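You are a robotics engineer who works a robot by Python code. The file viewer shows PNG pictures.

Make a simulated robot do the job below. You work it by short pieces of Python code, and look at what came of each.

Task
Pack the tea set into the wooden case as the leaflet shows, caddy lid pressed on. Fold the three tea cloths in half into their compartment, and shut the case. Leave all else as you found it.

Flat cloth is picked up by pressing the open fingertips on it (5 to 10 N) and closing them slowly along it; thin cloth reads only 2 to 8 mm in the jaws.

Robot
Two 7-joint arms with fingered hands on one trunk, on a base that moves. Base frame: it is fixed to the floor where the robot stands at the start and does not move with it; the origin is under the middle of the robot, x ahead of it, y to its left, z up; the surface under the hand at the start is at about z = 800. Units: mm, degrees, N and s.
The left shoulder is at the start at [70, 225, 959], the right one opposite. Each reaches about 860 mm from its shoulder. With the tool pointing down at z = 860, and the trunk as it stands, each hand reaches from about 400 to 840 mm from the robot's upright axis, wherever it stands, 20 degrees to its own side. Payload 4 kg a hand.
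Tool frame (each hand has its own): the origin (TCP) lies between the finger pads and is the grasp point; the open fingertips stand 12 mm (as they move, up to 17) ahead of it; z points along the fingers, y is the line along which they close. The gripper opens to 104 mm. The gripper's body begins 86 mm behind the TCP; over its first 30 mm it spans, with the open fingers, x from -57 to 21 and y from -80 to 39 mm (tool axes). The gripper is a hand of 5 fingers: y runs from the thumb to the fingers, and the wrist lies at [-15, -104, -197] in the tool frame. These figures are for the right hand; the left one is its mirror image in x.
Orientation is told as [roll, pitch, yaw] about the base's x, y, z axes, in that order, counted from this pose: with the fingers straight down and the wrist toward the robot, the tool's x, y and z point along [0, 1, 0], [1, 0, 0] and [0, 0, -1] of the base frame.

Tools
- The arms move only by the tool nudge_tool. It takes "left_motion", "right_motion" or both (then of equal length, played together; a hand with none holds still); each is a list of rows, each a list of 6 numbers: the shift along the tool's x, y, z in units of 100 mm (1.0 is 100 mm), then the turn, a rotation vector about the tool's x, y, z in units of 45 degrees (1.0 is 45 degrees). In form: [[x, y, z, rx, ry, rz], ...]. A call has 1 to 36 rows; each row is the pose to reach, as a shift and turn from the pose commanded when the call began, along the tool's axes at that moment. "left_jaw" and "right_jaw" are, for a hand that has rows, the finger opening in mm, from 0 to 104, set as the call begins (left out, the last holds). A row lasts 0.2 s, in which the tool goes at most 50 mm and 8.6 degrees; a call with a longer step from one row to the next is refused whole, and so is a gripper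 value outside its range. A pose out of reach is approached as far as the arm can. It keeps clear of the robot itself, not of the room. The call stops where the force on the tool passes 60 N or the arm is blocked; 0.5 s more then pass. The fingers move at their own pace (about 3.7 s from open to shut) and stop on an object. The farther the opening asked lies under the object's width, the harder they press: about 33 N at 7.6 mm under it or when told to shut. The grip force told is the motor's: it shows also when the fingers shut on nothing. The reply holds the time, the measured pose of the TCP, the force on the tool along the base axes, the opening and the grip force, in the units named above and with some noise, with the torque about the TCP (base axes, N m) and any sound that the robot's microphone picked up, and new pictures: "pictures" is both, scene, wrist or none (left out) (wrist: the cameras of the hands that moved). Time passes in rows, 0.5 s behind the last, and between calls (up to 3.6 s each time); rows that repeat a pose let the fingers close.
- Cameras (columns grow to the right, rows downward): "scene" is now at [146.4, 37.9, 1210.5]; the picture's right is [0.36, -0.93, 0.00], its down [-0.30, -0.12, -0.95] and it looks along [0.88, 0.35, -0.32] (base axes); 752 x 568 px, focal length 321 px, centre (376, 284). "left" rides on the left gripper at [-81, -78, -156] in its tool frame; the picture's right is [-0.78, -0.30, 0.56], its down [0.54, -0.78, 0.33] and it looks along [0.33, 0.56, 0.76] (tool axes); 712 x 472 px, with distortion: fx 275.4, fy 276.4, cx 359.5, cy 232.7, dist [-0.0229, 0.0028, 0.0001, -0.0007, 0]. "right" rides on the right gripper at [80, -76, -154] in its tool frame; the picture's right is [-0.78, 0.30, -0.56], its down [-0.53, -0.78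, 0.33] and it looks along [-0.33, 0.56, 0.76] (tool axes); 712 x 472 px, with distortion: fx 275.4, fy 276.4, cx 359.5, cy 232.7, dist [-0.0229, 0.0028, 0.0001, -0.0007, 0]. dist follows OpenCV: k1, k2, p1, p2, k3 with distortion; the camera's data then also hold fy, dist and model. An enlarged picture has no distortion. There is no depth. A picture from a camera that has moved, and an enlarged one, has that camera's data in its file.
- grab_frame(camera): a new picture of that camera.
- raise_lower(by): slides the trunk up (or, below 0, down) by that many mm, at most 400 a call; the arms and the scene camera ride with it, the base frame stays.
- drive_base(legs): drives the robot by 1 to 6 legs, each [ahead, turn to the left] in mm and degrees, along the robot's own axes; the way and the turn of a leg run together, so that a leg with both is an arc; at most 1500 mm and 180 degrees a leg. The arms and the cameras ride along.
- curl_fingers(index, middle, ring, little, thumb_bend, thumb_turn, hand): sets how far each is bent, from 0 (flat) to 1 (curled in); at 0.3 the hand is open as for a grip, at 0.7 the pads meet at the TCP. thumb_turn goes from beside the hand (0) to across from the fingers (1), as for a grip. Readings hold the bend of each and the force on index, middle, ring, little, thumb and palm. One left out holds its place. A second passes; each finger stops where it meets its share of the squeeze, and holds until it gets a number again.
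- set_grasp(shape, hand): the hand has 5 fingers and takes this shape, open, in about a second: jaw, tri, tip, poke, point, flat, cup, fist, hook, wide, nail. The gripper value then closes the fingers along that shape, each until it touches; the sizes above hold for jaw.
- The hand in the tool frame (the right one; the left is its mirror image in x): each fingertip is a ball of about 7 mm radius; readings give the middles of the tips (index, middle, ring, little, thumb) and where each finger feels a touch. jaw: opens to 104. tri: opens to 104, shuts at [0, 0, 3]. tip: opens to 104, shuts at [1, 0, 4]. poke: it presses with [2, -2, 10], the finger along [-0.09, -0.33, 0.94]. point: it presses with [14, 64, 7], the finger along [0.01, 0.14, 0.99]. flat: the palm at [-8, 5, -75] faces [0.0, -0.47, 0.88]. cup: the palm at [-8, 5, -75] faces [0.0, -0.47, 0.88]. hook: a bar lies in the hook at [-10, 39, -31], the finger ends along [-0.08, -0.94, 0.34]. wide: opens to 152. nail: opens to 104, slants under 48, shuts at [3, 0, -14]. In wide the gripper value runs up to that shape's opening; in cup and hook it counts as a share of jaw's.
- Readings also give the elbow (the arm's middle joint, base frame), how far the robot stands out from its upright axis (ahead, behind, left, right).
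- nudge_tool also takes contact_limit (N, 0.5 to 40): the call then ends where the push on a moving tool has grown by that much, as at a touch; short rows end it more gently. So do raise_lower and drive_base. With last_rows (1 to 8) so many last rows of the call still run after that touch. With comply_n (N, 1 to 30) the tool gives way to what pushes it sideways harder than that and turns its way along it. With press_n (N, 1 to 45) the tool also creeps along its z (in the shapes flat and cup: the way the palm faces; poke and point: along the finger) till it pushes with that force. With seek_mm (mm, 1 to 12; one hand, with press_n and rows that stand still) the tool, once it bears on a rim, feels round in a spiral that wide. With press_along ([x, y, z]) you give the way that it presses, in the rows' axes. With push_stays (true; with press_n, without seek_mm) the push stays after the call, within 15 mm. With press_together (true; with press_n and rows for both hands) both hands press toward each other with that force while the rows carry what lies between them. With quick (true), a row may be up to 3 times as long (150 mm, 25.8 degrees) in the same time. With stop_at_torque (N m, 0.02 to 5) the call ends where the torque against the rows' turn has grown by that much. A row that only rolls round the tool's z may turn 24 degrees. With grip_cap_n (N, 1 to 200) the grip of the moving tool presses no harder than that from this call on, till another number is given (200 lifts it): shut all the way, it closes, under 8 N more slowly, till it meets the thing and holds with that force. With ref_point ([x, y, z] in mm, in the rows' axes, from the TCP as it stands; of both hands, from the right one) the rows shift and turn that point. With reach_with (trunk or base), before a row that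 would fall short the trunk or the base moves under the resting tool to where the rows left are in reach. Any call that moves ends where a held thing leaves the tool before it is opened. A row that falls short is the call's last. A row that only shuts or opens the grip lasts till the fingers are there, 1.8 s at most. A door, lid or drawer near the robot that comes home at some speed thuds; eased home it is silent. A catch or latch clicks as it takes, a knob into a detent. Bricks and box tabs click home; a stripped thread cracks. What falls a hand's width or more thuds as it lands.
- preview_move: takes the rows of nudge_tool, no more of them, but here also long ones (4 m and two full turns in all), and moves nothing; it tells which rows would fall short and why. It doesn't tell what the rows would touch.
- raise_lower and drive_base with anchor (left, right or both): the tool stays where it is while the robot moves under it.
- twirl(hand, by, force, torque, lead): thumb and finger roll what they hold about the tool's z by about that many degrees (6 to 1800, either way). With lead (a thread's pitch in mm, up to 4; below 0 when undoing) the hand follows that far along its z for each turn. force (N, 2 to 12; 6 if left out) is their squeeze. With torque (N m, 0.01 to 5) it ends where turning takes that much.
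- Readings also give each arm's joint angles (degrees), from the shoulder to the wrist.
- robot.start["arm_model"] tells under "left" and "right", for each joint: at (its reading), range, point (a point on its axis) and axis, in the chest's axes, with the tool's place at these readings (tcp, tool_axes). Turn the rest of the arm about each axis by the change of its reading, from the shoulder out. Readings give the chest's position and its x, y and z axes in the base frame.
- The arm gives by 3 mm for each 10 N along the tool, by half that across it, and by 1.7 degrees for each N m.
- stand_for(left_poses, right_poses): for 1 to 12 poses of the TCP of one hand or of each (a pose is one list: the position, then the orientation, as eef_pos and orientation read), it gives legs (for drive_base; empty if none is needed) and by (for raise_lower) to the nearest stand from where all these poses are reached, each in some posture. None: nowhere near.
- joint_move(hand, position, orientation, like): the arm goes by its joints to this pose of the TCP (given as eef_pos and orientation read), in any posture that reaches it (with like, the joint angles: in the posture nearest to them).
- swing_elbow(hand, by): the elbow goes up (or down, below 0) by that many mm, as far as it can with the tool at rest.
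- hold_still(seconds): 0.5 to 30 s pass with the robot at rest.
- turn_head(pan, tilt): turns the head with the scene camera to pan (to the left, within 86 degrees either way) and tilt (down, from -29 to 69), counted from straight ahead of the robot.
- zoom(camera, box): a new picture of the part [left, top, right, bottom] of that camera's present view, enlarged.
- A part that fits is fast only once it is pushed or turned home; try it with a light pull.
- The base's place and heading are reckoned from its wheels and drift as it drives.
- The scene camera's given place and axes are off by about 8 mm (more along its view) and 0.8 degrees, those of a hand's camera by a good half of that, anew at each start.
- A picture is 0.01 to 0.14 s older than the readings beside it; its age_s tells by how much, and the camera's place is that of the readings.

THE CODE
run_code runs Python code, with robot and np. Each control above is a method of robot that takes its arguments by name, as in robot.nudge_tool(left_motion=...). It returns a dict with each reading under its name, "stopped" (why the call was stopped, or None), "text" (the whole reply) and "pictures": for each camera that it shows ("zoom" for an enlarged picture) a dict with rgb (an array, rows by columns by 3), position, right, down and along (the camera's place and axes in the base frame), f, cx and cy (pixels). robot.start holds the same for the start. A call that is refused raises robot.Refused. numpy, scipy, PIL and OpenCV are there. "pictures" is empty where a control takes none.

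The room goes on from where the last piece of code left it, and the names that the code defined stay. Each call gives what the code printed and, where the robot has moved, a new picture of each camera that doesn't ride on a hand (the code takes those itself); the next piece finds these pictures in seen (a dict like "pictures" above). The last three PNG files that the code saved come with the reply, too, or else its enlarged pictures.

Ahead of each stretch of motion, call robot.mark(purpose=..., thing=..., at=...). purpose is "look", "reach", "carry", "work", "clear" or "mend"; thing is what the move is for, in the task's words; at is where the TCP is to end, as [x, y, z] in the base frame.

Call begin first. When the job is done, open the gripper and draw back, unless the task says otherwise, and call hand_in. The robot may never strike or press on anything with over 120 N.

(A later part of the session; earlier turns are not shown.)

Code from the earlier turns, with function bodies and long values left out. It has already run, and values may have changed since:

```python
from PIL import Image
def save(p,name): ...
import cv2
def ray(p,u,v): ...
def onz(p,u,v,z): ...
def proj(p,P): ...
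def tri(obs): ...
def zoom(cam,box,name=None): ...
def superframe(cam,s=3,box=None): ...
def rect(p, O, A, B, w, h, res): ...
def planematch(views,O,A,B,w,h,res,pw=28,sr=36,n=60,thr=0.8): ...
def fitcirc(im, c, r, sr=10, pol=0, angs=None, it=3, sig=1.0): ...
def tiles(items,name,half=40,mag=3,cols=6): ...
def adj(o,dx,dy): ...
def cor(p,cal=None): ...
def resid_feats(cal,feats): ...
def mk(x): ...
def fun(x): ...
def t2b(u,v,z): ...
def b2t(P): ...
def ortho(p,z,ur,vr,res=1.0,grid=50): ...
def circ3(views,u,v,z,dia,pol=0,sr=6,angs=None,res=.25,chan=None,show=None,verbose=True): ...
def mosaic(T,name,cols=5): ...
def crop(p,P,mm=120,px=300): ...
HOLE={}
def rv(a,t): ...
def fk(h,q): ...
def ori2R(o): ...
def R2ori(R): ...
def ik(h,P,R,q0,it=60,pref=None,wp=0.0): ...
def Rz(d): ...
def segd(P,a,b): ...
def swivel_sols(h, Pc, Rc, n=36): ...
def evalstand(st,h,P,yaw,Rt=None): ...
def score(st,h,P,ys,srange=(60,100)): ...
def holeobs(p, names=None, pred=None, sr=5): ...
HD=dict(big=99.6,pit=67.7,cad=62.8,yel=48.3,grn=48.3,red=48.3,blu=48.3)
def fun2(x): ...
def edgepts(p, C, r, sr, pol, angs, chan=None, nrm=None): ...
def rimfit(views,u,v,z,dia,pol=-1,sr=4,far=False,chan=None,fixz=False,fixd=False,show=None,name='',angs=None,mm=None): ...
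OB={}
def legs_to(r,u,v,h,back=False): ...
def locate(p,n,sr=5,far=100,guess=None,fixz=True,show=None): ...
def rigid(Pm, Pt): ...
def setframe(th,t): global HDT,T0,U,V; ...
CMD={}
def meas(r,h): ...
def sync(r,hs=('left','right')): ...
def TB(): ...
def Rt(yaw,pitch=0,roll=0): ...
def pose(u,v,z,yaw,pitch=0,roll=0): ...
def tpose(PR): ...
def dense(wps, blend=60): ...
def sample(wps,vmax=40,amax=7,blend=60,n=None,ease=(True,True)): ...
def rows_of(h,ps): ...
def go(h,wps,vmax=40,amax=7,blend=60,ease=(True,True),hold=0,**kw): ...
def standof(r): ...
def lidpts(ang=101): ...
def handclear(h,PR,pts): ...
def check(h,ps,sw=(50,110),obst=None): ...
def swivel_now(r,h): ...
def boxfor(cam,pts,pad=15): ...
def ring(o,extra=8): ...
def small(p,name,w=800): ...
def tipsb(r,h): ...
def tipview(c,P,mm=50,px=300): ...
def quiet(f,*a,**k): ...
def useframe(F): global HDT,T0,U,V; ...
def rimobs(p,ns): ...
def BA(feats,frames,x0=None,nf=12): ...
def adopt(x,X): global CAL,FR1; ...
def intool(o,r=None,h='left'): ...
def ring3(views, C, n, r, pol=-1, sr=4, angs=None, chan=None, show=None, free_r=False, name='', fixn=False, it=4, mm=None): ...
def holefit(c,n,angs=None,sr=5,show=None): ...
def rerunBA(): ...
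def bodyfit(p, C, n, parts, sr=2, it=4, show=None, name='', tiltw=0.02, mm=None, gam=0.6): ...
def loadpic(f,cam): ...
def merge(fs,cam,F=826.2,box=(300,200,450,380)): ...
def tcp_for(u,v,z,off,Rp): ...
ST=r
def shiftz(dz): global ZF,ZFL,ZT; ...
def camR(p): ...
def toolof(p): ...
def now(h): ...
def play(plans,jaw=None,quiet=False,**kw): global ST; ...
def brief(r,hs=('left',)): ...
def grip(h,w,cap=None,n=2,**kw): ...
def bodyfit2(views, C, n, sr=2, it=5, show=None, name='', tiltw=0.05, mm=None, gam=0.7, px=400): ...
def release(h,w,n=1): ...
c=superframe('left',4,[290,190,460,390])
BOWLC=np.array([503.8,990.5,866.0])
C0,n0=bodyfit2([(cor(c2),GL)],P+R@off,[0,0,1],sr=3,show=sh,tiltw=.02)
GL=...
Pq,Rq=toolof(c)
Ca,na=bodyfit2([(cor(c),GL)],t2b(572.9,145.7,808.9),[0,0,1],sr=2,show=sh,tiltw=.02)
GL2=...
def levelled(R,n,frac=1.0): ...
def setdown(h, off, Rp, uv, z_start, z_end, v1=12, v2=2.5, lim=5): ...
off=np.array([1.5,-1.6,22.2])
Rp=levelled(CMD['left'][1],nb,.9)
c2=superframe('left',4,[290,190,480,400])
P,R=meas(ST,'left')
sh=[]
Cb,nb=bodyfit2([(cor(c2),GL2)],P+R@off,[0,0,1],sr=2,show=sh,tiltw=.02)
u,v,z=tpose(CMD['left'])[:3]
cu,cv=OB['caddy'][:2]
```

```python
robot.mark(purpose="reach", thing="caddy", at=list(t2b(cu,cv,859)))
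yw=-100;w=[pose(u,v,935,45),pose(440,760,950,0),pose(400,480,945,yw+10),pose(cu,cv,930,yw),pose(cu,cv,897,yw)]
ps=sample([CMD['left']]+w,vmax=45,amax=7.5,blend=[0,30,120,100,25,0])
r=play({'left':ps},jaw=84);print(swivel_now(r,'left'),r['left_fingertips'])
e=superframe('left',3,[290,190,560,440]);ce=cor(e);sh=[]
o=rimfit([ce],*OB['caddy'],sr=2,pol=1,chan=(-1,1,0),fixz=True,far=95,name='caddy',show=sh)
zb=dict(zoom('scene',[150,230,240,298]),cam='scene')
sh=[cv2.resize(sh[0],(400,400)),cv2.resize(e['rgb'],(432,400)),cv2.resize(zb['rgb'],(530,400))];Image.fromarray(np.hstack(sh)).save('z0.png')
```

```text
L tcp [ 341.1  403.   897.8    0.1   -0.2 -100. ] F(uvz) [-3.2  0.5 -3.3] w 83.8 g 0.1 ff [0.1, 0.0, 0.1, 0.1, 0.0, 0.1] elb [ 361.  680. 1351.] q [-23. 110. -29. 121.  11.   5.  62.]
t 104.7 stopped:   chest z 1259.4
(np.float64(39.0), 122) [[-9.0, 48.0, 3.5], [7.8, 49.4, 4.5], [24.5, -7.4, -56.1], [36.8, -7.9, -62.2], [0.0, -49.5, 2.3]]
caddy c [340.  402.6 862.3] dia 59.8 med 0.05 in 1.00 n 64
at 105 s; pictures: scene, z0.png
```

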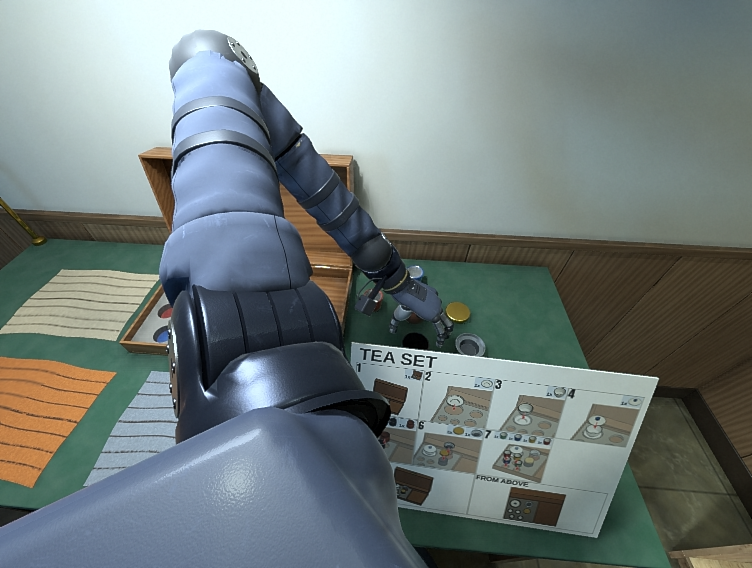

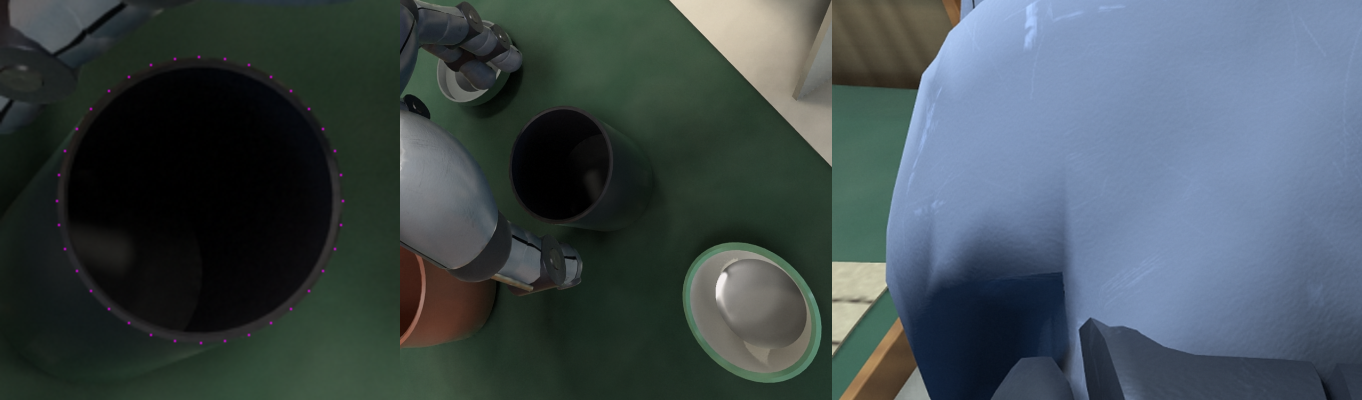

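```python
def pickdown(u,v,z,yw,v1=14,dx=(0,0)):
    Rg=Rt(yw);CMD['left']=(meas(ST,'left')[0],CMD['left'][1]);return go('left',[(t2b(u,v,z)+Rg@[dx[0],dx[1],0],Rg)],vmax=v1)
r=pickdown(340,402.6,857.5,-100,dx=(0,-.5))
robot.mark(purpose="carry", thing="caddy", at=list(t2b(*HOLE['cad'][:2],865)))
r=grip('left',40,cap=10,n=2)
c=superframe('left',4,[290,190,460,390]);P,R=meas(ST,'left');sh=[]
CAD=[(0,28.0,1,np.r_[-180:-60:1.5,-25:-5:1.],None)]
o=rimfit([cor(c)],340,402.6,862.3,56,sr=2.5,pol=1,fixz=True,angs=np.arange(-170,90,2.),name='caddy inner',show=sh);print(intool(o))
sh=[cv2.resize(sh[0],(400,400)),cv2.resize(((c['rgb']/255.)**.6*255).astype(np.uint8),(340,400))];Image.fromarray(np.hstack(sh)).save('z0.png')
```

```text
L tcp [ 339.8  403.   856.7    0.1   -0.2 -100. ] F(uvz) [-4.4  1.5 -3.8] w 83.8 g 0.0 ff [0.0, 0.0, 0.0, 0.0, 0.1, 0.0] elb [ 370.  681. 1309.] q [-38. 104. -17. 116.   8.   3.  60.]
t 106.3 stopped:   chest z 1259.4
L tcp [ 339.9  403.1  856.8    0.1   -0.2 -100. ] F(uvz) [-4.3  1.7 -4.7] w 52.1 g 10.0 ff [4.8, 4.8, 0.0, 0.0, 9.7, 0.1] elb [ 370.  681. 1309.] q [-38. 104. -17. 116.   8.   3.  60.]
t 108.0 stopped:   chest z 1259.4
[[-9.5, 31.4, 3.3], [7.1, 32.7, 3.9], [24.7, -7.5, -61.7], [36.2, -7.4, -67.0], [0.2, -35.3, 2.2]] [[-7.4, 28.8, 3.7], [7.0, 27.7, 4.0], None, None, [-0.1, -30.0, 2.3]]
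caddy inner c [340.6 401.2 862.3] dia 54.9 med 0.28 in 0.74 n 105
[ 1.   1.8 -5.5]
at 108 s; pictures: scene, z0.png
```

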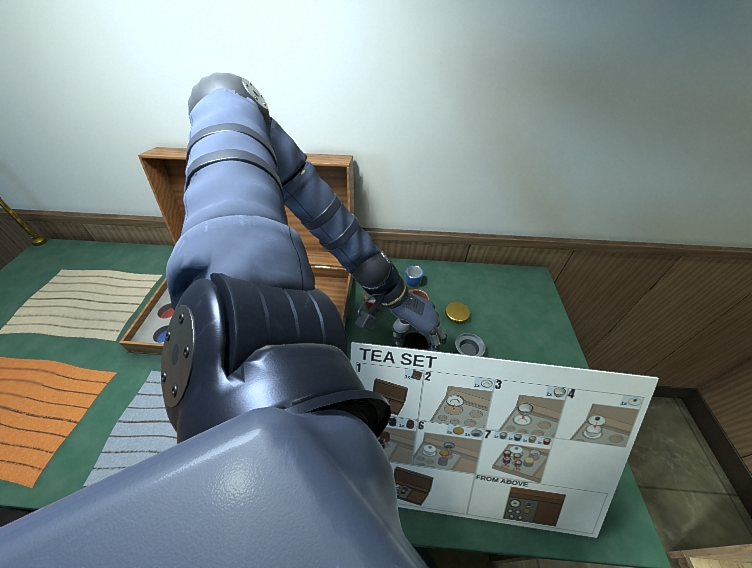

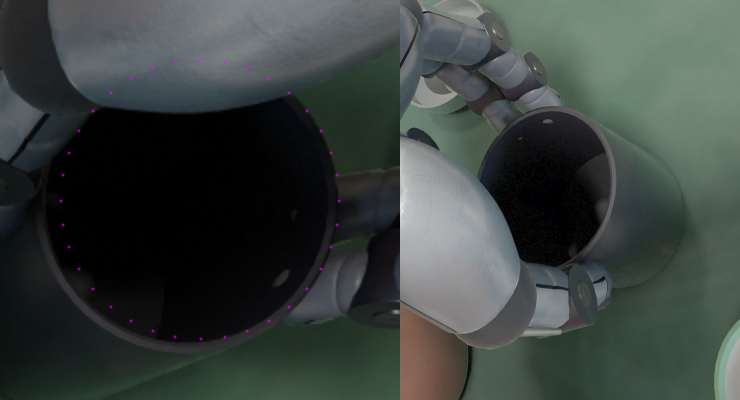

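```python
def gammap(p,g=.55): return dict(p,rgb=((p['rgb']/255.)**g*255).astype(np.uint8))
sh=[]
oi=rimfit([gammap(ce)],340,402.6,862.3,55.5,sr=1.2,pol=1,fixz=True,angs=np.arange(0,360,3.),name='hover inner',show=sh)
o=rimfit([gammap(cor(c))],339.5,404.3,862.3,oi[3],sr=1.5,pol=1,fixz=True,fixd=True,angs=np.arange(75,290,2.),name='caddy inner',show=sh);print(intool(o))
CAD=[(0,oi[3]/2,1,np.r_[-185:-12:1.5],None)]
C0,n0=bodyfit2([(cor(c),CAD)],t2b(*o[:3]),[0,0,1],sr=1,show=sh,tiltw=.05,gam=.5);print(R.T@(C0-P))
mosaic([cv2.resize(s_,(350,350)) for s_ in sh],'z0.png',3)
```

```text
hover inner c [339.9 402.6 862.3] dia 55.6 med 0.00 in 0.93 n 120
caddy inner c [340.1 403.8 862.3] dia 55.6 med 0.10 in 1.00 n 103
[ 0.1 -0.8 -5.5]
 c [339.1 406.4 865.7] tilt u,v [1.6 0.2] med 0.05 in 1.00 n 111
[-1.3 -3.1 -8.9]
at 108 s; pictures: z0.png
```

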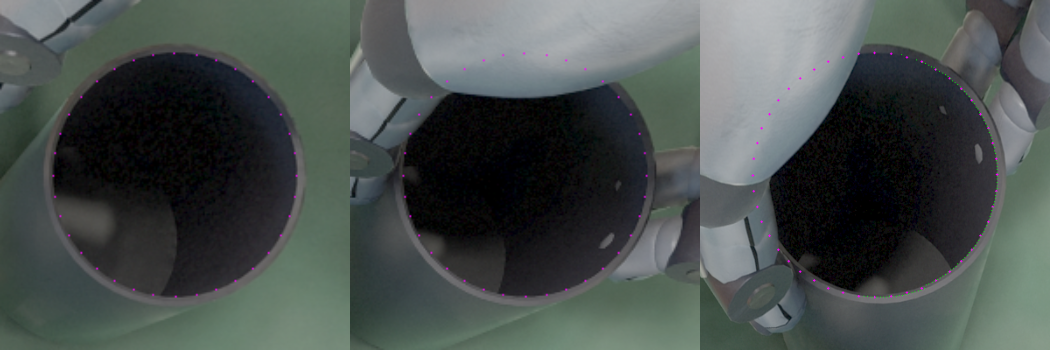

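```python
off=np.array([0.1,-.8,-5.5]);c_tab=c
u,v,z=tpose(CMD['left'])[:3];Rp=Rt(10);Pp=t2b(*HOLE['cad'][:2],0)-Rp@off;Pp[2]=0
w=[pose(u+3,v,935,-100),pose(400,540,945,-70),(Pp+[0,0,945],Rp),(Pp+[0,0,897],Rp)]
ps=sample([CMD['left']]+w,vmax=42,amax=7.5,blend=[0,35,100,45,0]);check('left',ps)
r=play({'left':ps});print(r['left_fingertips'],r['left_touch'])
c2=superframe('left',4,[290,190,490,400]);P,R=meas(ST,'left');sh=[]
CAD2=[(0,27.8,1,np.r_[-185:-12:1.5],None),(-61,29.8,1,np.r_[-235:-120:2.],None)]
C0,n0=bodyfit2([(cor(c2),CAD)],P+R@off,[0,0,1],sr=1.5,tiltw=.05,gam=.5);print(R.T@(C0-P))
C0,n0=bodyfit2([(cor(c2),CAD2)],P+R@off,[0,0,1],sr=2,show=sh,tiltw=.05,gam=.5,mm=130,px=500);print(R.T@(C0-P))
sh.append(cv2.resize(gammap(c2,.7)['rgb'],(476,500)));Image.fromarray(np.hstack(sh)).save('z0.png')
```

```text
rows 21 hand clear 37 (row 1) arm by swivel {60: 117, 80: 112, 100: 102} reach 334 436
L tcp [432.9 869.6 896.    0.1  -0.3  10.1] F(uvz) [-1.2  0.7 -1.7] w 51.8 g 10.1 ff [4.4, 4.6, 0.0, 0.0, 9.3, 0.0] elb [ 110.  881. 1315.] q [  75.  143. -126.  102.   40.  -14.   70.]
t 112.7 stopped:   chest z 1259.4
[[-9.5, 31.4, 3.3], [7.1, 32.7, 3.9], [25.0, -5.7, -64.9], [37.1, -6.4, -70.8], [-0.1, -35.9, 2.6]] [[-7.5, 26.8, 4.1], [7.9, 28.7, 3.7], None, None, [0.3, -29.7, 3.4]]
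 c [433.8 871.5 898.2] tilt u,v [-2.8 -2.6] med 0.05 in 0.86 n 102
[ 1.7  1.2 -2.2]
 c [429.7 867.7 906.5] tilt u,v [ 1.  -1.5] med 0.07 in 0.80 n 153
[ -1.3  -3.4 -10.5]
at 113 s; pictures: scene, z0.png
```

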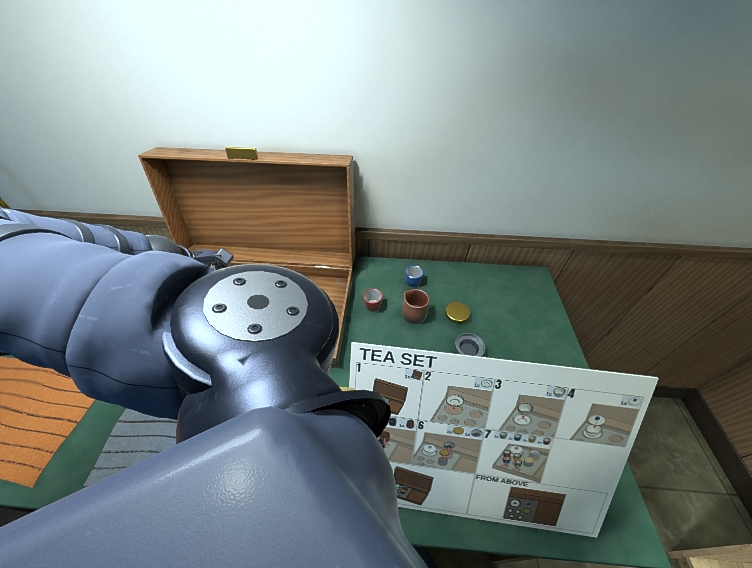

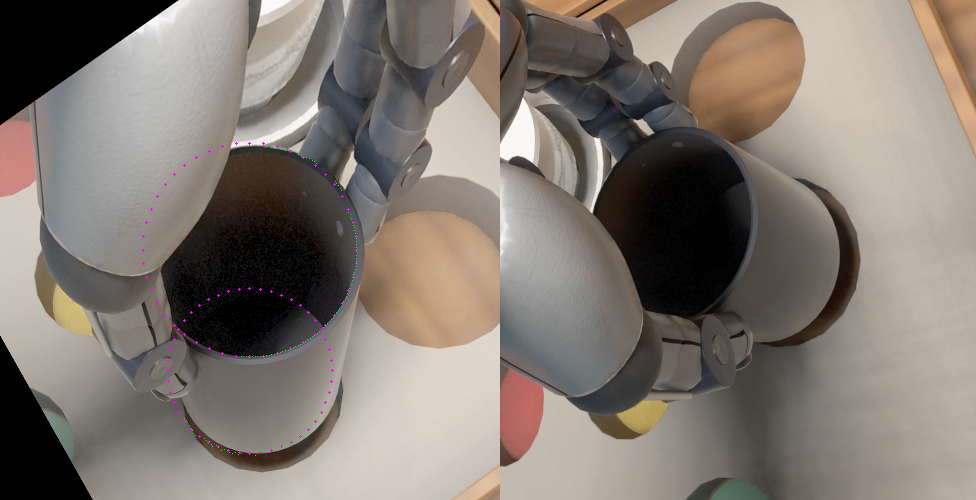

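```python
def overlay(p,C,n,circs,gam=.6):
    o=gammap(p,gam)['rgb'].copy();n=np.array(n,float);a=np.cross(n,[1,0,0]);a/=np.linalg.norm(a);b=np.cross(n,a);t=np.radians(np.arange(0,360,4))
    for dz,r in circs:
        for q in proj(p,C+dz*n+r*(np.outer(np.cos(t),a)+np.outer(np.sin(t),b))): cv2.circle(o,(int(round(q[0]-.5)),int(round(q[1]-.5))),1,(255,0,255),-1)
    return o
Pq,Rq=toolof(c_tab);nt=Rq.T@[0,0,1.]
A_=overlay(cor(c_tab),Pq+Rq@off,[0,0,1],[(0,27.8),(-61.5,29.9)]);B_=overlay(cor(c2),P+R@off,R@nt,[(0,27.8),(-61.5,29.9)])
Image.fromarray(np.hstack([A_[150:700,100:680],B_[150:700,100:680]])).save('z0.png')
hf=holefit(cor(c2),'pit');hc=rimfit([cor(c2)],*HOLE['cad'],63.4,pol=1,sr=2,fixz=True,fixd=True,angs=np.arange(175,270,2.),name='cad');print(HOLE['pit'],HOLE['cad'])
```

```text
pit c [519.3 869.2 825.5] dia 68.4 med 0.10 in 0.99 n 88
cad c [433.3 868.6 825.5] dia 63.4 med 0.11 in 1.00 n 48
[519.  869.8 825.5] [433.  869.2 825.5]
at 113 s; pictures: z0.png
```

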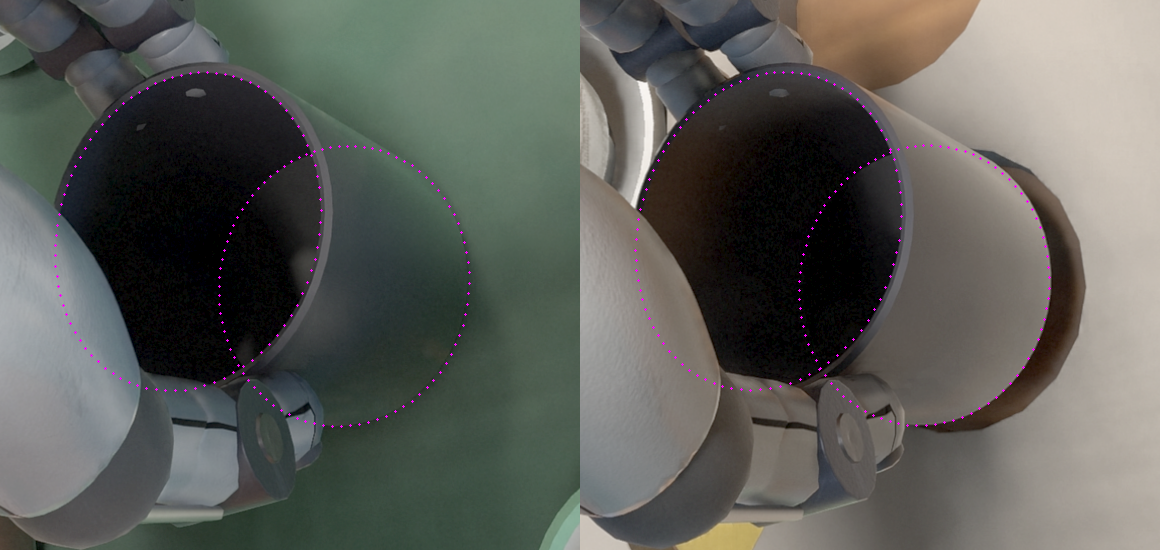

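```python
offb=off-61.7*nt;Rp=levelled(CMD['left'][1],R@nt)
r=setdown('left',offb,Rp,hc[:2],829,803,v1=6,v2=3)
c3=superframe('left',3,[290,190,490,400]);small(gammap(c3,.7),'z0.png',500)
```

```text
L tcp [434.5 868.  864.5   0.1   0.2  10.1] F(uvz) [ 0.9 -0.1  1.7] w 51.8 g 10.0 ff [4.5, 4.9, 0.0, 0.0, 9.5, 0.1] elb [ 114.  884. 1284.] q [  81.  142. -130.   98.   37.  -15.   70.]
t 116.0 stopped: stopped in row 9 (left hand): the force on the tool changed by as much as was asked; the c  chest z 1259.4
ref at [433.3 867.9 808.3] [[-7.4, 27.3, 4.1], [7.9, 27.1, 3.5], None, None, [-0.5, -30.4, 3.1]]
at 116 s; pictures: scene, z0.png
```

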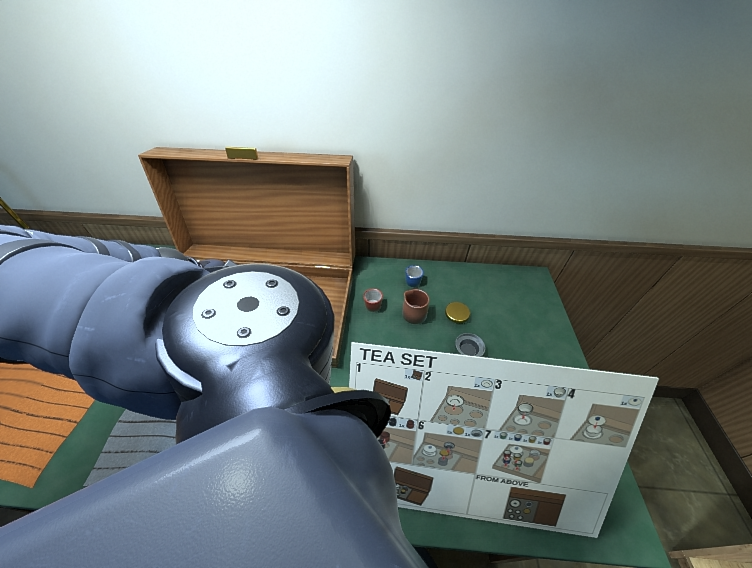

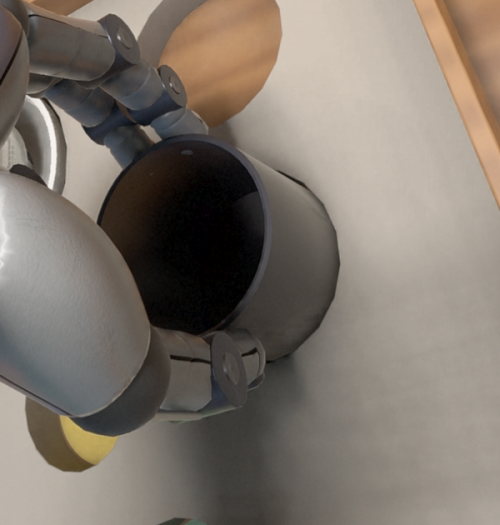

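```python
robot.mark(purpose="clear", thing="caddy", at=list(t2b(433,860,925)))
r=release('left',80)
u,v,z=tpose(CMD['left'])[:3];cu,cv=OB['pitcher'][:2]
robot.mark(purpose="reach", thing="pitcher", at=list(t2b(cu,cv,863)))
yw=-45;w=[pose(u,v,935,10),pose(cu,cv,935,yw),pose(cu,cv,902,yw)]
ps=sample([CMD['left']]+w,vmax=45,amax=7.5,blend=[0,40,30,0]);check('left',ps)
r=play({'left':ps},jaw=84);print(swivel_now(r,'left'))
e=superframe('left',3,[290,190,560,440]);ce=cor(e);sh=[]
o=rimfit([ce],*OB['pitcher'],sr=2,chan=(1,0,0),fixz=True,angs=np.r_[-200:0:2.],name='pitcher',show=sh)
sh=[cv2.resize(sh[0],(400,400)),cv2.resize(e['rgb'],(432,400))];Image.fromarray(np.hstack(sh)).save('z0.png')
```

```text
L tcp [434.7 868.1 864.    0.1   0.2  10.1] F(uvz) [0.4 0.1 0.7] w 81.2 g 0.1 ff [0.1, 0.1, 0.1, 0.0, 0.0, 0.1] elb [ 114.  884. 1284.] q [  81.  142. -130.   98.   37.  -15.   70.]
t 117.5 stopped:   chest z 1259.4
[[-7.7, 45.7, 4.1], [9.2, 46.9, 3.5], [24.8, -6.9, -56.8], [37.5, -8.8, -62.3], [-0.6, -48.0, 2.9]] None
rows 16 hand clear 43 (row 9) arm by swivel {60: 145, 80: 141, 100: 126} reach 332 443
L tcp [465.8 399.7 902.3  -0.2  -0.2 -44.7] F(uvz) [-0.5 -1.2  0.6] w 84.8 g 0.0 ff [0.0, 0.1, 0.0, 0.0, 0.0, 0.0] elb [ 341.  744. 1259.] q [ 66.  94. -99. 115.  38. -34.  64.]
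t 121.1 stopped:   chest z 1259.4
(np.float64(69.0), 146)
pitcher c [465.6 399.1 867.2] dia 60.2 med 0.00 in 0.96 n 98
at 121 s; pictures: scene, z0.png
```

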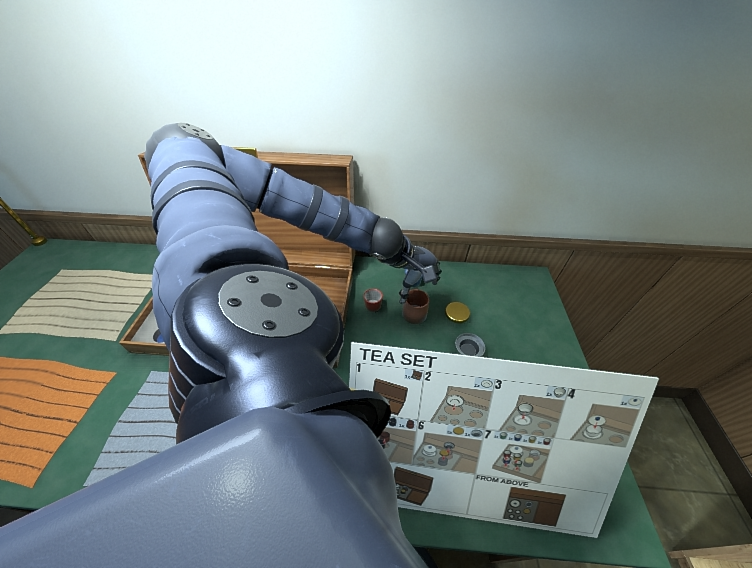

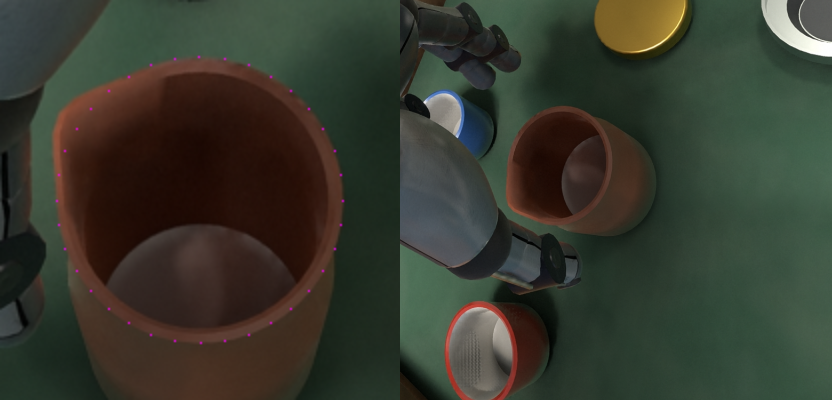

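```python
r=pickdown(465.6,399.1,862.5,-40,dx=(0,0))
robot.mark(purpose="carry", thing="pitcher", at=list(t2b(*HOLE['pit'][:2],870)))
r=grip('left',40,cap=10,n=2)
c_tab=superframe('left',4,[290,190,490,400]);P,R=meas(ST,'left');sh=[]
o=rimfit([cor(c_tab)],465.6,399.1,867.2,60.2,sr=2.5,chan=(1,0,0),fixz=True,fixd=True,angs=np.r_[-215:-70:2.,-20:10:2.],name='pitcher',show=sh);off=intool(o);nt=R.T@[0,0,1.];print(off)
A_=overlay(cor(c_tab),P+R@off,[0,0,1],[(0,30.1),(-45,32.3),(-66.5,29)]);Image.fromarray(A_[150:700,100:680]).save('z0.png')
```

```text
L tcp [465.  399.5 863.   -0.4  -0.1 -40.2] F(uvz) [2.2 1.7 2.8] w 84.8 g 0.0 ff [0.0, 0.0, 0.0, 0.0, 0.1, 0.0] elb [ 353.  725. 1246.] q [  63.   90. -102.  112.   26.  -35.   79.]
t 122.5 stopped:   chest z 1259.4
L tcp [465.3 399.3 863.1  -0.4  -0.1 -40.2] F(uvz) [1.3 0.3 3.2] w 52.1 g 10.1 ff [4.9, 4.7, 0.0, 0.0, 9.3, 0.0] elb [ 353.  725. 1246.] q [  63.   90. -102.  112.   26.  -35.   79.]
t 124.2 stopped:   chest z 1259.4
[[-9.2, 31.4, 3.8], [8.6, 31.4, 4.0], [25.2, -7.2, -62.3], [35.8, -6.4, -66.9], [0.0, -36.1, 3.0]] [[-8.1, 27.2, 4.4], [7.3, 28.3, 4.9], None, None, [0.3, -30.5, 2.9]]
pitcher c [464.8 400.  867.2] dia 60.2 med 0.00 in 0.99 n 74
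[ 0.2 -0.9 -4.1]
at 124 s; pictures: scene, z0.png
```

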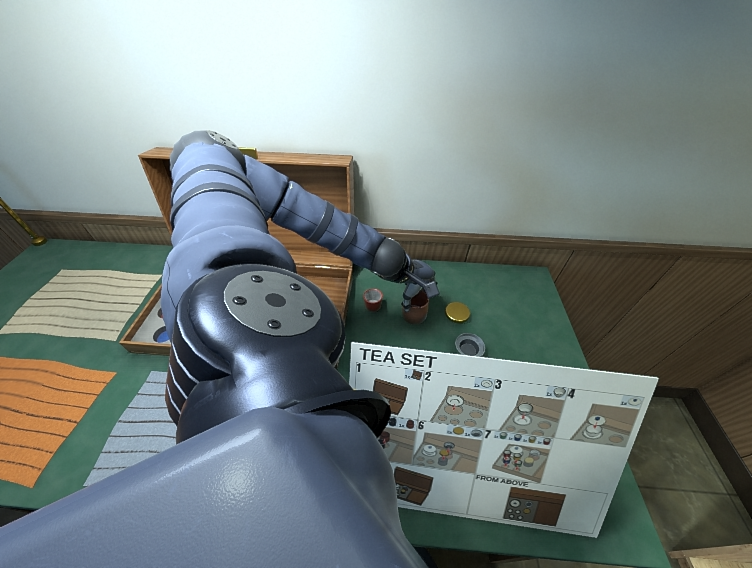

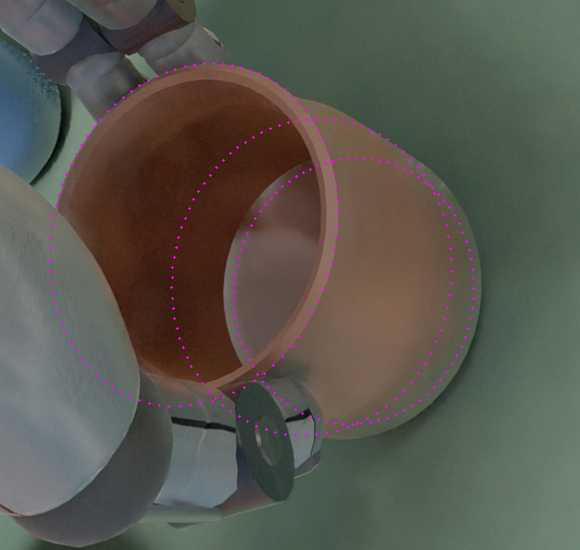

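```python
u,v,z=tpose(CMD['left'])[:3];Rp=Rt(60);Pp=t2b(*HOLE['pit'][:2],0)-Rp@off;Pp[2]=0
w=[pose(u,v,950,-40),pose(470,640,955,10),(Pp+[0,0,952],Rp),(Pp+[0,0,902],Rp)]
ps=sample([CMD['left']]+w,vmax=42,amax=7.5,blend=[0,40,100,30,0]);check('left',ps)
r=play({'left':ps});print(r['left_touch'])
c2=superframe('left',4,[290,190,490,400]);P,R=meas(ST,'left')
B_=overlay(cor(c2),P+R@off,R@nt,[(0,30.1),(-45,32.3),(-66.5,29)],.8)
Image.fromarray(B_[150:700,100:760]).save('z0.png')
```

```text
rows 20 hand clear 42 (row 6) arm by swivel {60: 124, 80: 124, 100: 115} reach 320 477
L tcp [518.4 871.3 901.4   0.    0.1  60.1] F(uvz) [ 3.1  0.5 -0.2] w 51.8 g 10.3 ff [4.7, 4.9, 0.1, 0.1, 9.7, 0.0] elb [ 209.  857. 1278.] q [  81.  125. -118.   91.   51.  -57.  107.]
t 128.6 stopped:   chest z 1259.9
[[-7.5, 28.3, 4.3], [7.2, 27.8, 4.2], None, None, [-1.3, -30.5, 3.0]]
at 129 s; pictures: scene, z0.png
```

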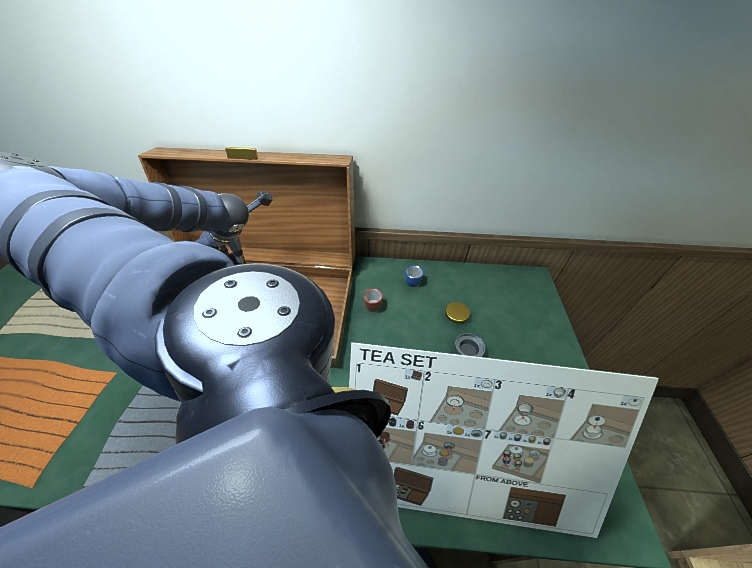

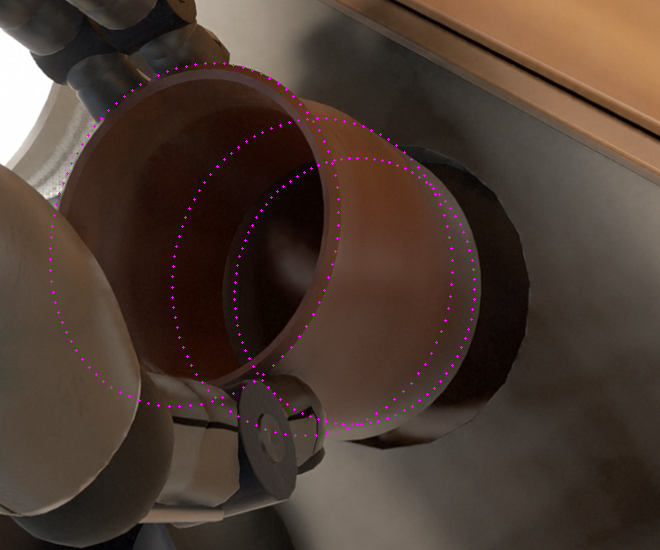

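```python
def holenear(p,n,span=65):
    c=cor(p);d=b2t(c['position'])-HOLE[n];a0=np.degrees(np.arctan2(d[1],d[0]))
    return rimfit([gammap(c)],*HOLE[n],HD[n],pol=1,sr=2,fixz=True,fixd=True,angs=a0+np.arange(-span,span,2.),name=n)
hc=holenear(c2,'pit');assert np.linalg.norm(hc[:2]-HOLE['pit'][:2])<1.8
offb=off-66.6*nt;Rp=levelled(CMD['left'][1],R@nt)
r=setdown('left',offb,Rp,hc[:2],829,803,v1=6,v2=3)
c3=superframe('left',3,[290,190,490,400]);small(gammap(c3,.7),'z0.png',450)
```

```text
pit c [519.4 869.8 825.5] dia 68.3 med 0.10 in 0.96 n 56
L tcp [520.1 870.2 871.2  -0.4  -0.2  60.1] F(uvz) [-1.5 -2.  -0.7] w 51.8 g 9.3 ff [4.9, 4.7, 0.0, 0.0, 9.8, 0.0] elb [ 223.  850. 1267.] q [  83.  122. -125.   88.   48.  -53.  111.]
t 132.1 stopped: stopped in row 9 (left hand): the force on the tool changed by as much as was asked; the c  chest z 1259.9
ref at [519.6 869.6 808.7] [[-7.9, 27.4, 3.7], [7.6, 27.9, 3.7], None, None, [-0.1, -30.7, 3.3]]
at 132 s; pictures: scene, z0.png
```

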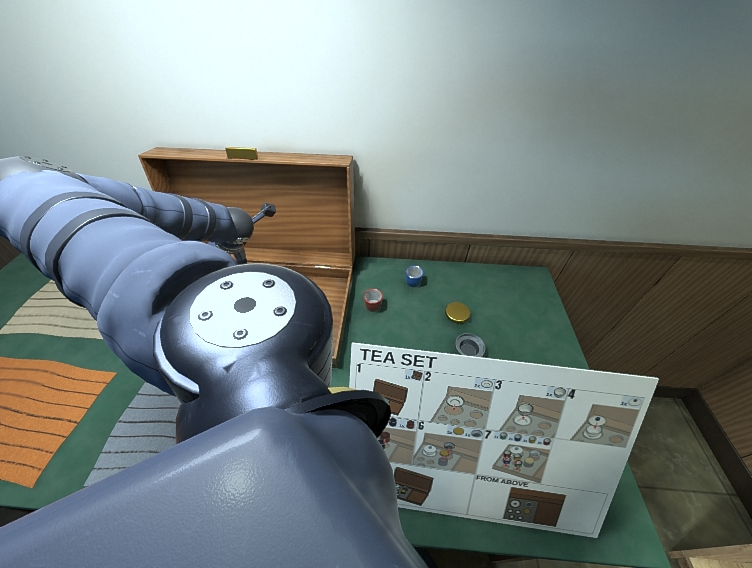

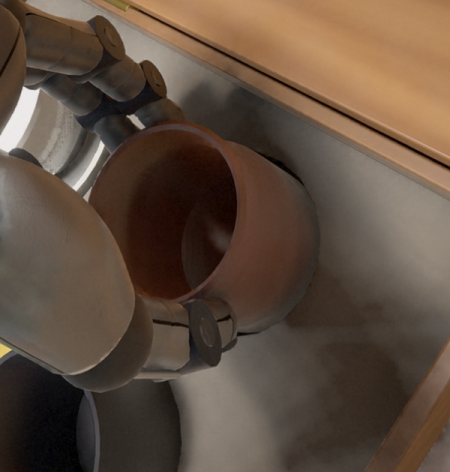

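```python
robot.mark(purpose="clear", thing="pitcher", at=list(t2b(490,850,935)))
r=release('left',78)
u,v,z=tpose(CMD['left'])[:3]
r=go('left',[pose(u,v,905,60),pose(480,845,935,40)],vmax=30,blend=20,quiet=True)
e=superframe('left',3,[230,130,560,472]);ce=cor(e);sh=[]
CADC=rimfit([gammap(ce)],433.3,868,869.9,55.6,sr=2,pol=1,fixz=True,angs=np.arange(0,360,3.),name='caddy',show=sh)
PITC=rimfit([gammap(ce)],519.6,869.6,874.8,60.2,sr=2,pol=0,fixz=True,angs=np.arange(-130,120,3.),name='pitcher',show=sh)
small(gammap(e,.7),'z0.png',600);mosaic(sh,'z1.png',2)
cu,cv=OB['gold'][:2]
robot.mark(purpose="reach", thing="caddy lid", at=list(t2b(cu,cv,813)))
yw=-45;w=[pose(460,560,935,-10),pose(cu,cv,910,yw),pose(cu,cv,855,yw)]
ps=sample([CMD['left']]+w,vmax=45,amax=7.5,blend=[0,100,40,0],ease=(True,True));check('left',ps)
r=play({'left':ps},jaw=84)
g=superframe('left',4,[290,190,500,400]);cg=cor(g);zs=dict(zoom('scene',[425,285,495,338]),cam='scene')
Image.fromarray(np.hstack([cv2.resize(g['rgb'],(500,500)),cv2.resize(zs['rgb'],(662,500))])).save('z2.png')
```

```text
L tcp [520.4 870.1 870.9  -0.4  -0.2  60.1] F(uvz) [-1.9 -2.4  0.3] w 80.2 g 0.0 ff [0.0, 0.0, 0.0, 0.0, 0.0, 0.0] elb [ 223.  849. 1267.] q [  83.  122. -125.   88.   48.  -53.  111.]
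t 133.6 stopped:   chest z 1259.9
[[-8.5, 45.3, 4.5], [7.8, 46.2, 3.7], [24.9, -9.1, -55.6], [35.5, -7.7, -62.0], [-0.5, -46.8, 3.2]] None
caddy c [433.2 868.  869.9] dia 55.7 med 0.01 in 0.93 n 74
pitcher c [519.3 869.2 874.8] dia 60.2 med 0.01 in 1.00 n 66
rows 17 hand clear 47 (row 7) arm by swivel {60: 128, 80: 116, 100: 89} reach 325 443
L tcp [476.4 288.2 855.5  -0.1  -0.3 -45. ] F(uvz) [-2.4 -3.3 -0.8] w 85.8 g 0.0 ff [0.1, 0.0, 0.0, 0.0, 0.0, 0.0] elb [ 386.  636. 1217.] q [  71.   73. -105.  100.   34.  -38.   73.]
t 139.2 stopped:   chest z 1260.7
at 139 s; pictures: scene, z0.png, z1.png, z2.png
```

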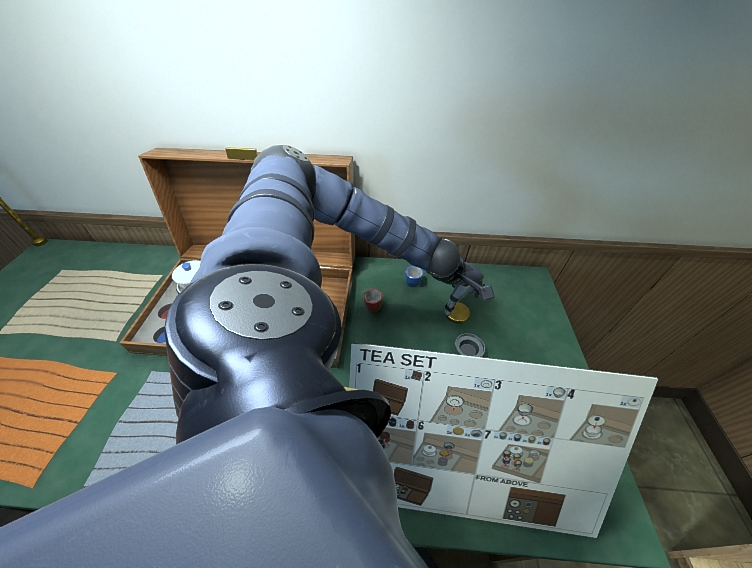

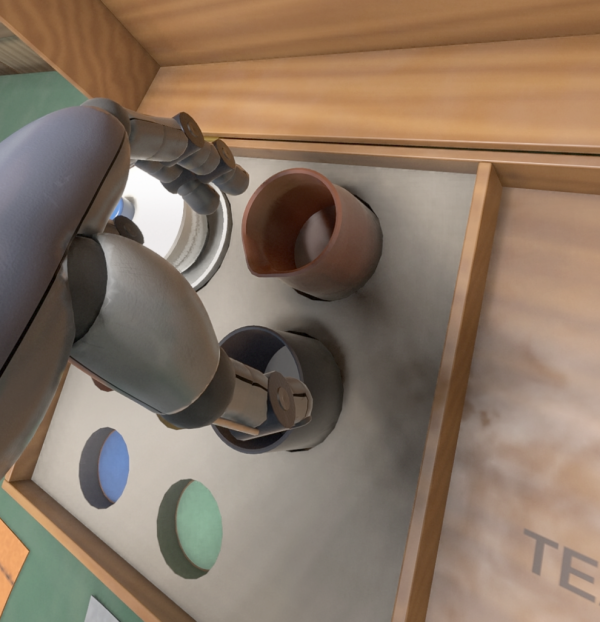

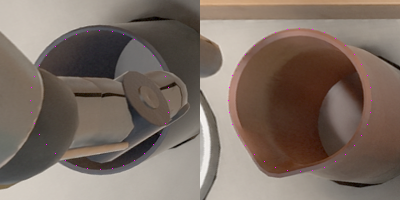

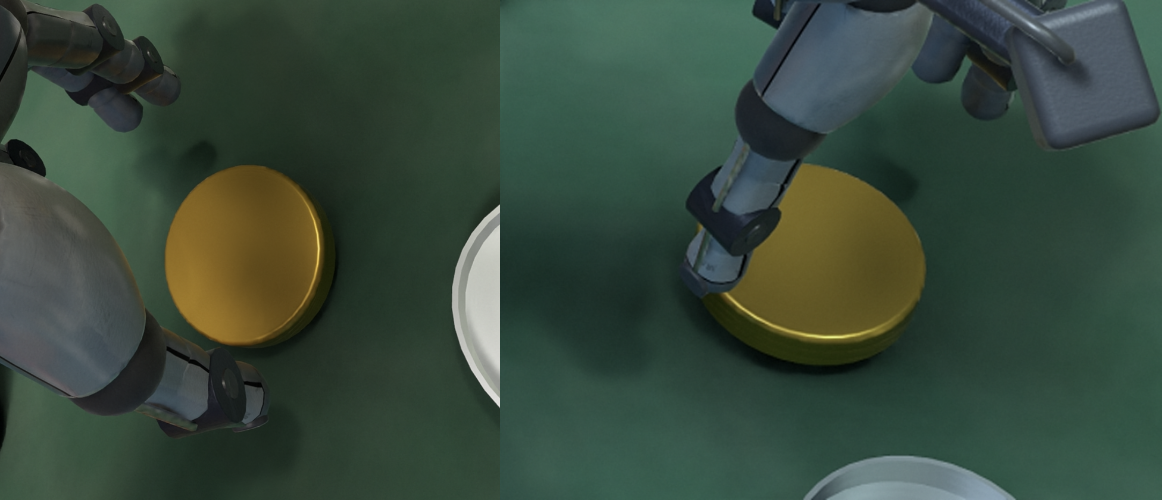

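```python
sh=[];cz=cor(zs)
ot=rimfit([cg,cz],475.4,289.5,815.5,60,sr=2,chan=(1,0,0),far=80,name='top',show=sh)
def near(views,u,v,z,d,**k):
    dd=b2t(views[0]['position'])-[u,v,z];a0=np.degrees(np.arctan2(dd[1],dd[0]));return rimfit(views,u,v,z,d,angs=a0+np.arange(-60,60,2.),**k)
for z in (801,805):
    ob_=near([gammap(cg),gammap(cz)],ot[0],ot[1],z,60,sr=2,chan=(1,0,0),fixd=True,name='wall bottom',show=sh)
mosaic([cv2.resize(s_,(300,300)) for s_ in sh[:4]],'z0.png',4)
```

```text
top c [475.  289.2 816.8] dia 61.0 med 0.09 in 0.94 n 94
wall bottom c [474.4 289.3 805.7] dia 60.0 med 0.10 in 1.00 n 112
wall bottom c [474.4 289.3 805.8] dia 60.0 med 0.10 in 1.00 n 112
at 139 s; pictures: z0.png
```

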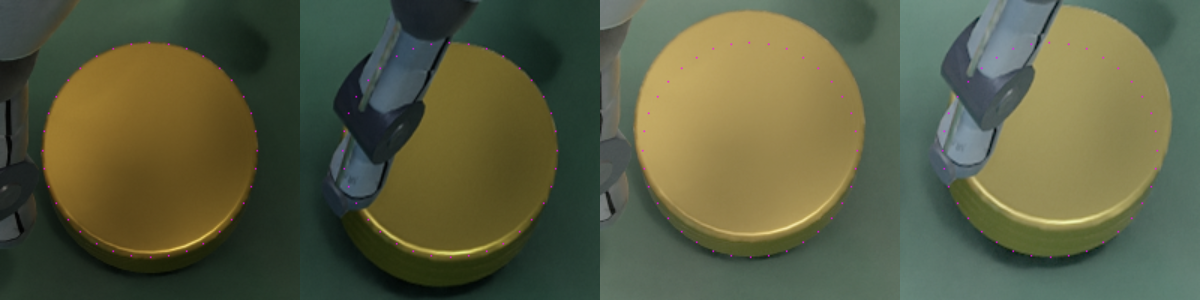

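```python
r=pickdown(474.9,289.3,816.0,-45,dx=(0,.6))
robot.mark(purpose="carry", thing="caddy lid", at=list(t2b(*CADC[:2],882)))
r=grip('left',40,cap=16,n=2)
c_tab=superframe('left',4,[290,190,490,400]);P,R=meas(ST,'left');sh=[]
zs=dict(zoom('scene',[425,285,495,338]),cam='scene')
ob_=near([gammap(cor(c_tab))],474.9,289.3,805.8,60,sr=3,chan=(1,0,0),fixd=True,fixz=True,name='wall bottom',show=sh)
o=rimfit([cor(c_tab)],474.9,289.3,816.8,61,sr=2.5,chan=(1,0,0),fixz=True,fixd=True,angs=np.r_[-95:-65:2.,-30:0:1.5],name='top',show=sh);print(intool(o),intool(ob_))
nt=R.T@[0,0,1.]
A_=overlay(cor(c_tab),t2b(*o[:3]),[0,0,1],[(0,30.5),(-11,30.2)]);Image.fromarray(np.hstack([A_[150:700,100:680],cv2.resize(zs['rgb'],(728,550))])).save('z0.png')
```

```text
L tcp [475.5 289.2 816.8  -0.1  -0.3 -45. ] F(uvz) [-0.5 -2.  -0.3] w 85.8 g 0.1 ff [0.0, 0.0, 0.1, 0.1, 0.0, 0.0] elb [ 386.  623. 1200.] q [  65.   69. -104.   95.   28.  -34.   79.]
t 140.9 stopped:   chest z 1260.7
L tcp [475.6 289.3 816.4  -0.1  -0.3 -45. ] F(uvz) [-0.2 -1.2 -0.6] w 52.8 g 16.2 ff [7.2, 7.9, 0.1, 0.0, 15.7, 0.1] elb [ 386.  622. 1199.] q [  65.   69. -104.   95.   28.  -34.   79.]
t 142.6 stopped:   chest z 1260.7
[[-8.6, 32.9, 3.7], [9.1, 33.4, 3.9], [24.2, -6.6, -62.1], [36.1, -6.8, -67.6], [-0.7, -37.1, 3.6]] [[-7.5, 28.6, 3.8], [8.1, 28.5, 3.7], None, None, [0.1, -32.5, 3.3]]
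wall bottom c [474.1 290.1 805.8] dia 60.0 med 0.01 in 1.00 n 40
top c [475.5 289.9 816.8] dia 61.0 med 0.09 in 1.00 n 32
[ 0.4 -0.5 -0.4] [-0.4 -1.7 10.6]
at 143 s; pictures: scene, z0.png
```

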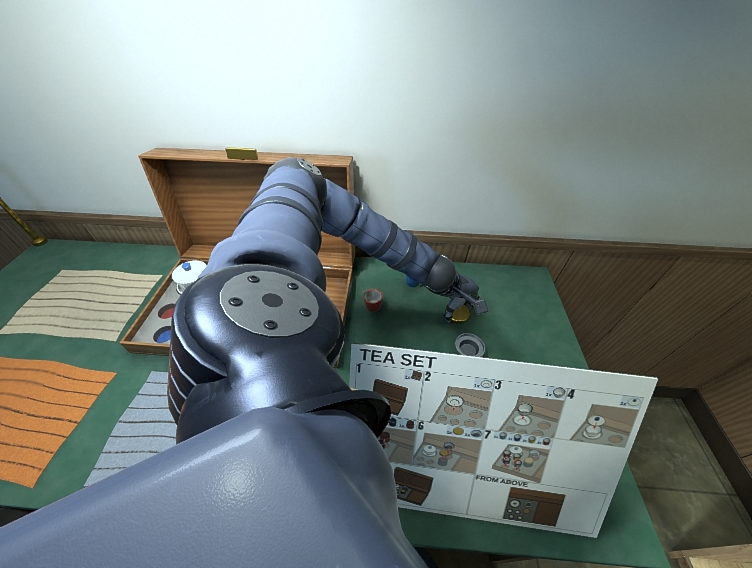

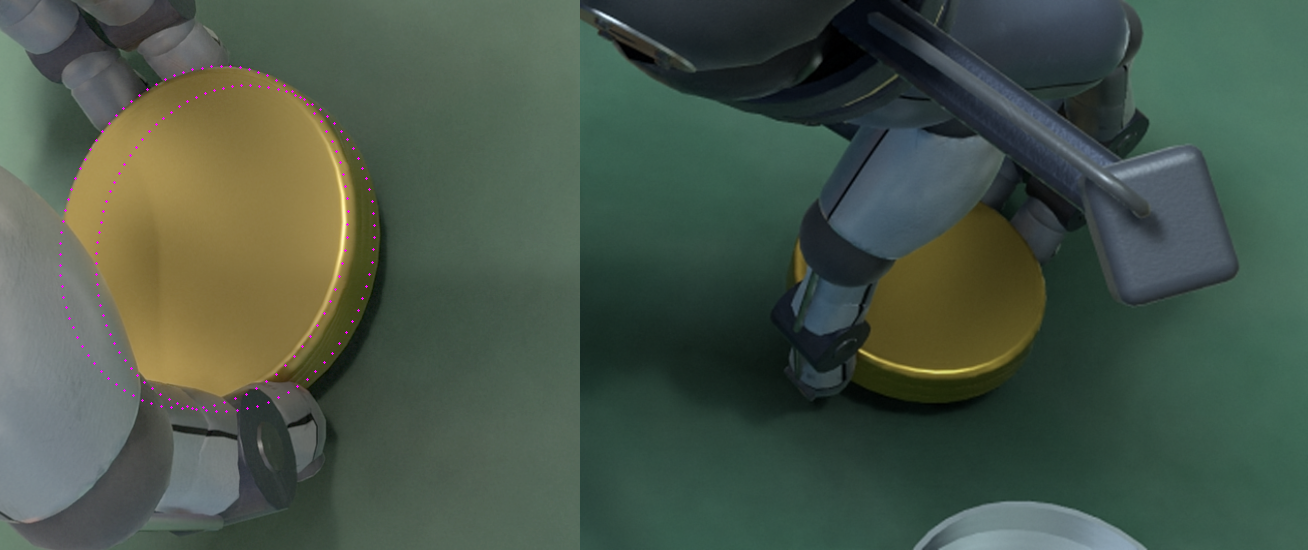

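```python
offt=R.T@(t2b(474.8,290.0,816.8)-P);offb=offt-16.2*nt;print(offt,offb)
u,v,z=tpose(CMD['left'])[:3];Rp=Rt(55);Pp=t2b(*CADC[:2],0)-Rp@offb;Pp[2]=0
w=[pose(u,v,915,-45),pose(440,600,925,0),(Pp+[0,0,928],Rp),(Pp+[0,0,900],Rp)]
ps=sample([CMD['left']]+w,vmax=42,amax=7.5,blend=[0,50,100,22,0]);check('left',ps)
r=play({'left':ps});print(r['left_touch'])
c2=superframe('left',4,[290,190,490,400]);P,R=meas(ST,'left')
B_=overlay(cor(c2),P+R@offt,R@nt,[(0,31),(-11,31)],.6)
for dz,rr in ((0,27.8),(0,29.9)):
    for q in proj(cor(c2),[t2b(CADC[0]+rr*np.cos(t),CADC[1]+rr*np.sin(t),869.9) for t in np.radians(np.arange(0,360,5))]): cv2.circle(B_,(int(round(q[0]-.5)),int(round(q[1]-.5))),1,(0,255,255),-1)
Image.fromarray(B_[150:700,100:760]).save('z0.png')
```

```text
[-0.  -1.1 -0.4] [-0.  -1.2 15.8]
rows 21 hand clear 55 (row 8) arm by swivel {60: 110, 80: 109, 100: 83} reach 309 455
L tcp [432.8 869.8 899.7   0.   -0.1  55.2] F(uvz) [ 0.9 -2.1  1.1] w 51.5 g 15.7 ff [7.4, 7.9, 0.0, 0.0, 15.4, 0.0] elb [ 155.  872. 1316.] q [  73.  135. -121.  108.   40.  -51.  116.]
t 147.3 stopped:   chest z 1260.1
[[-8.5, 27.3, 4.0], [7.0, 29.5, 4.0], None, None, [-0.3, -32.0, 2.5]]
at 147 s; pictures: scene, z0.png
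```

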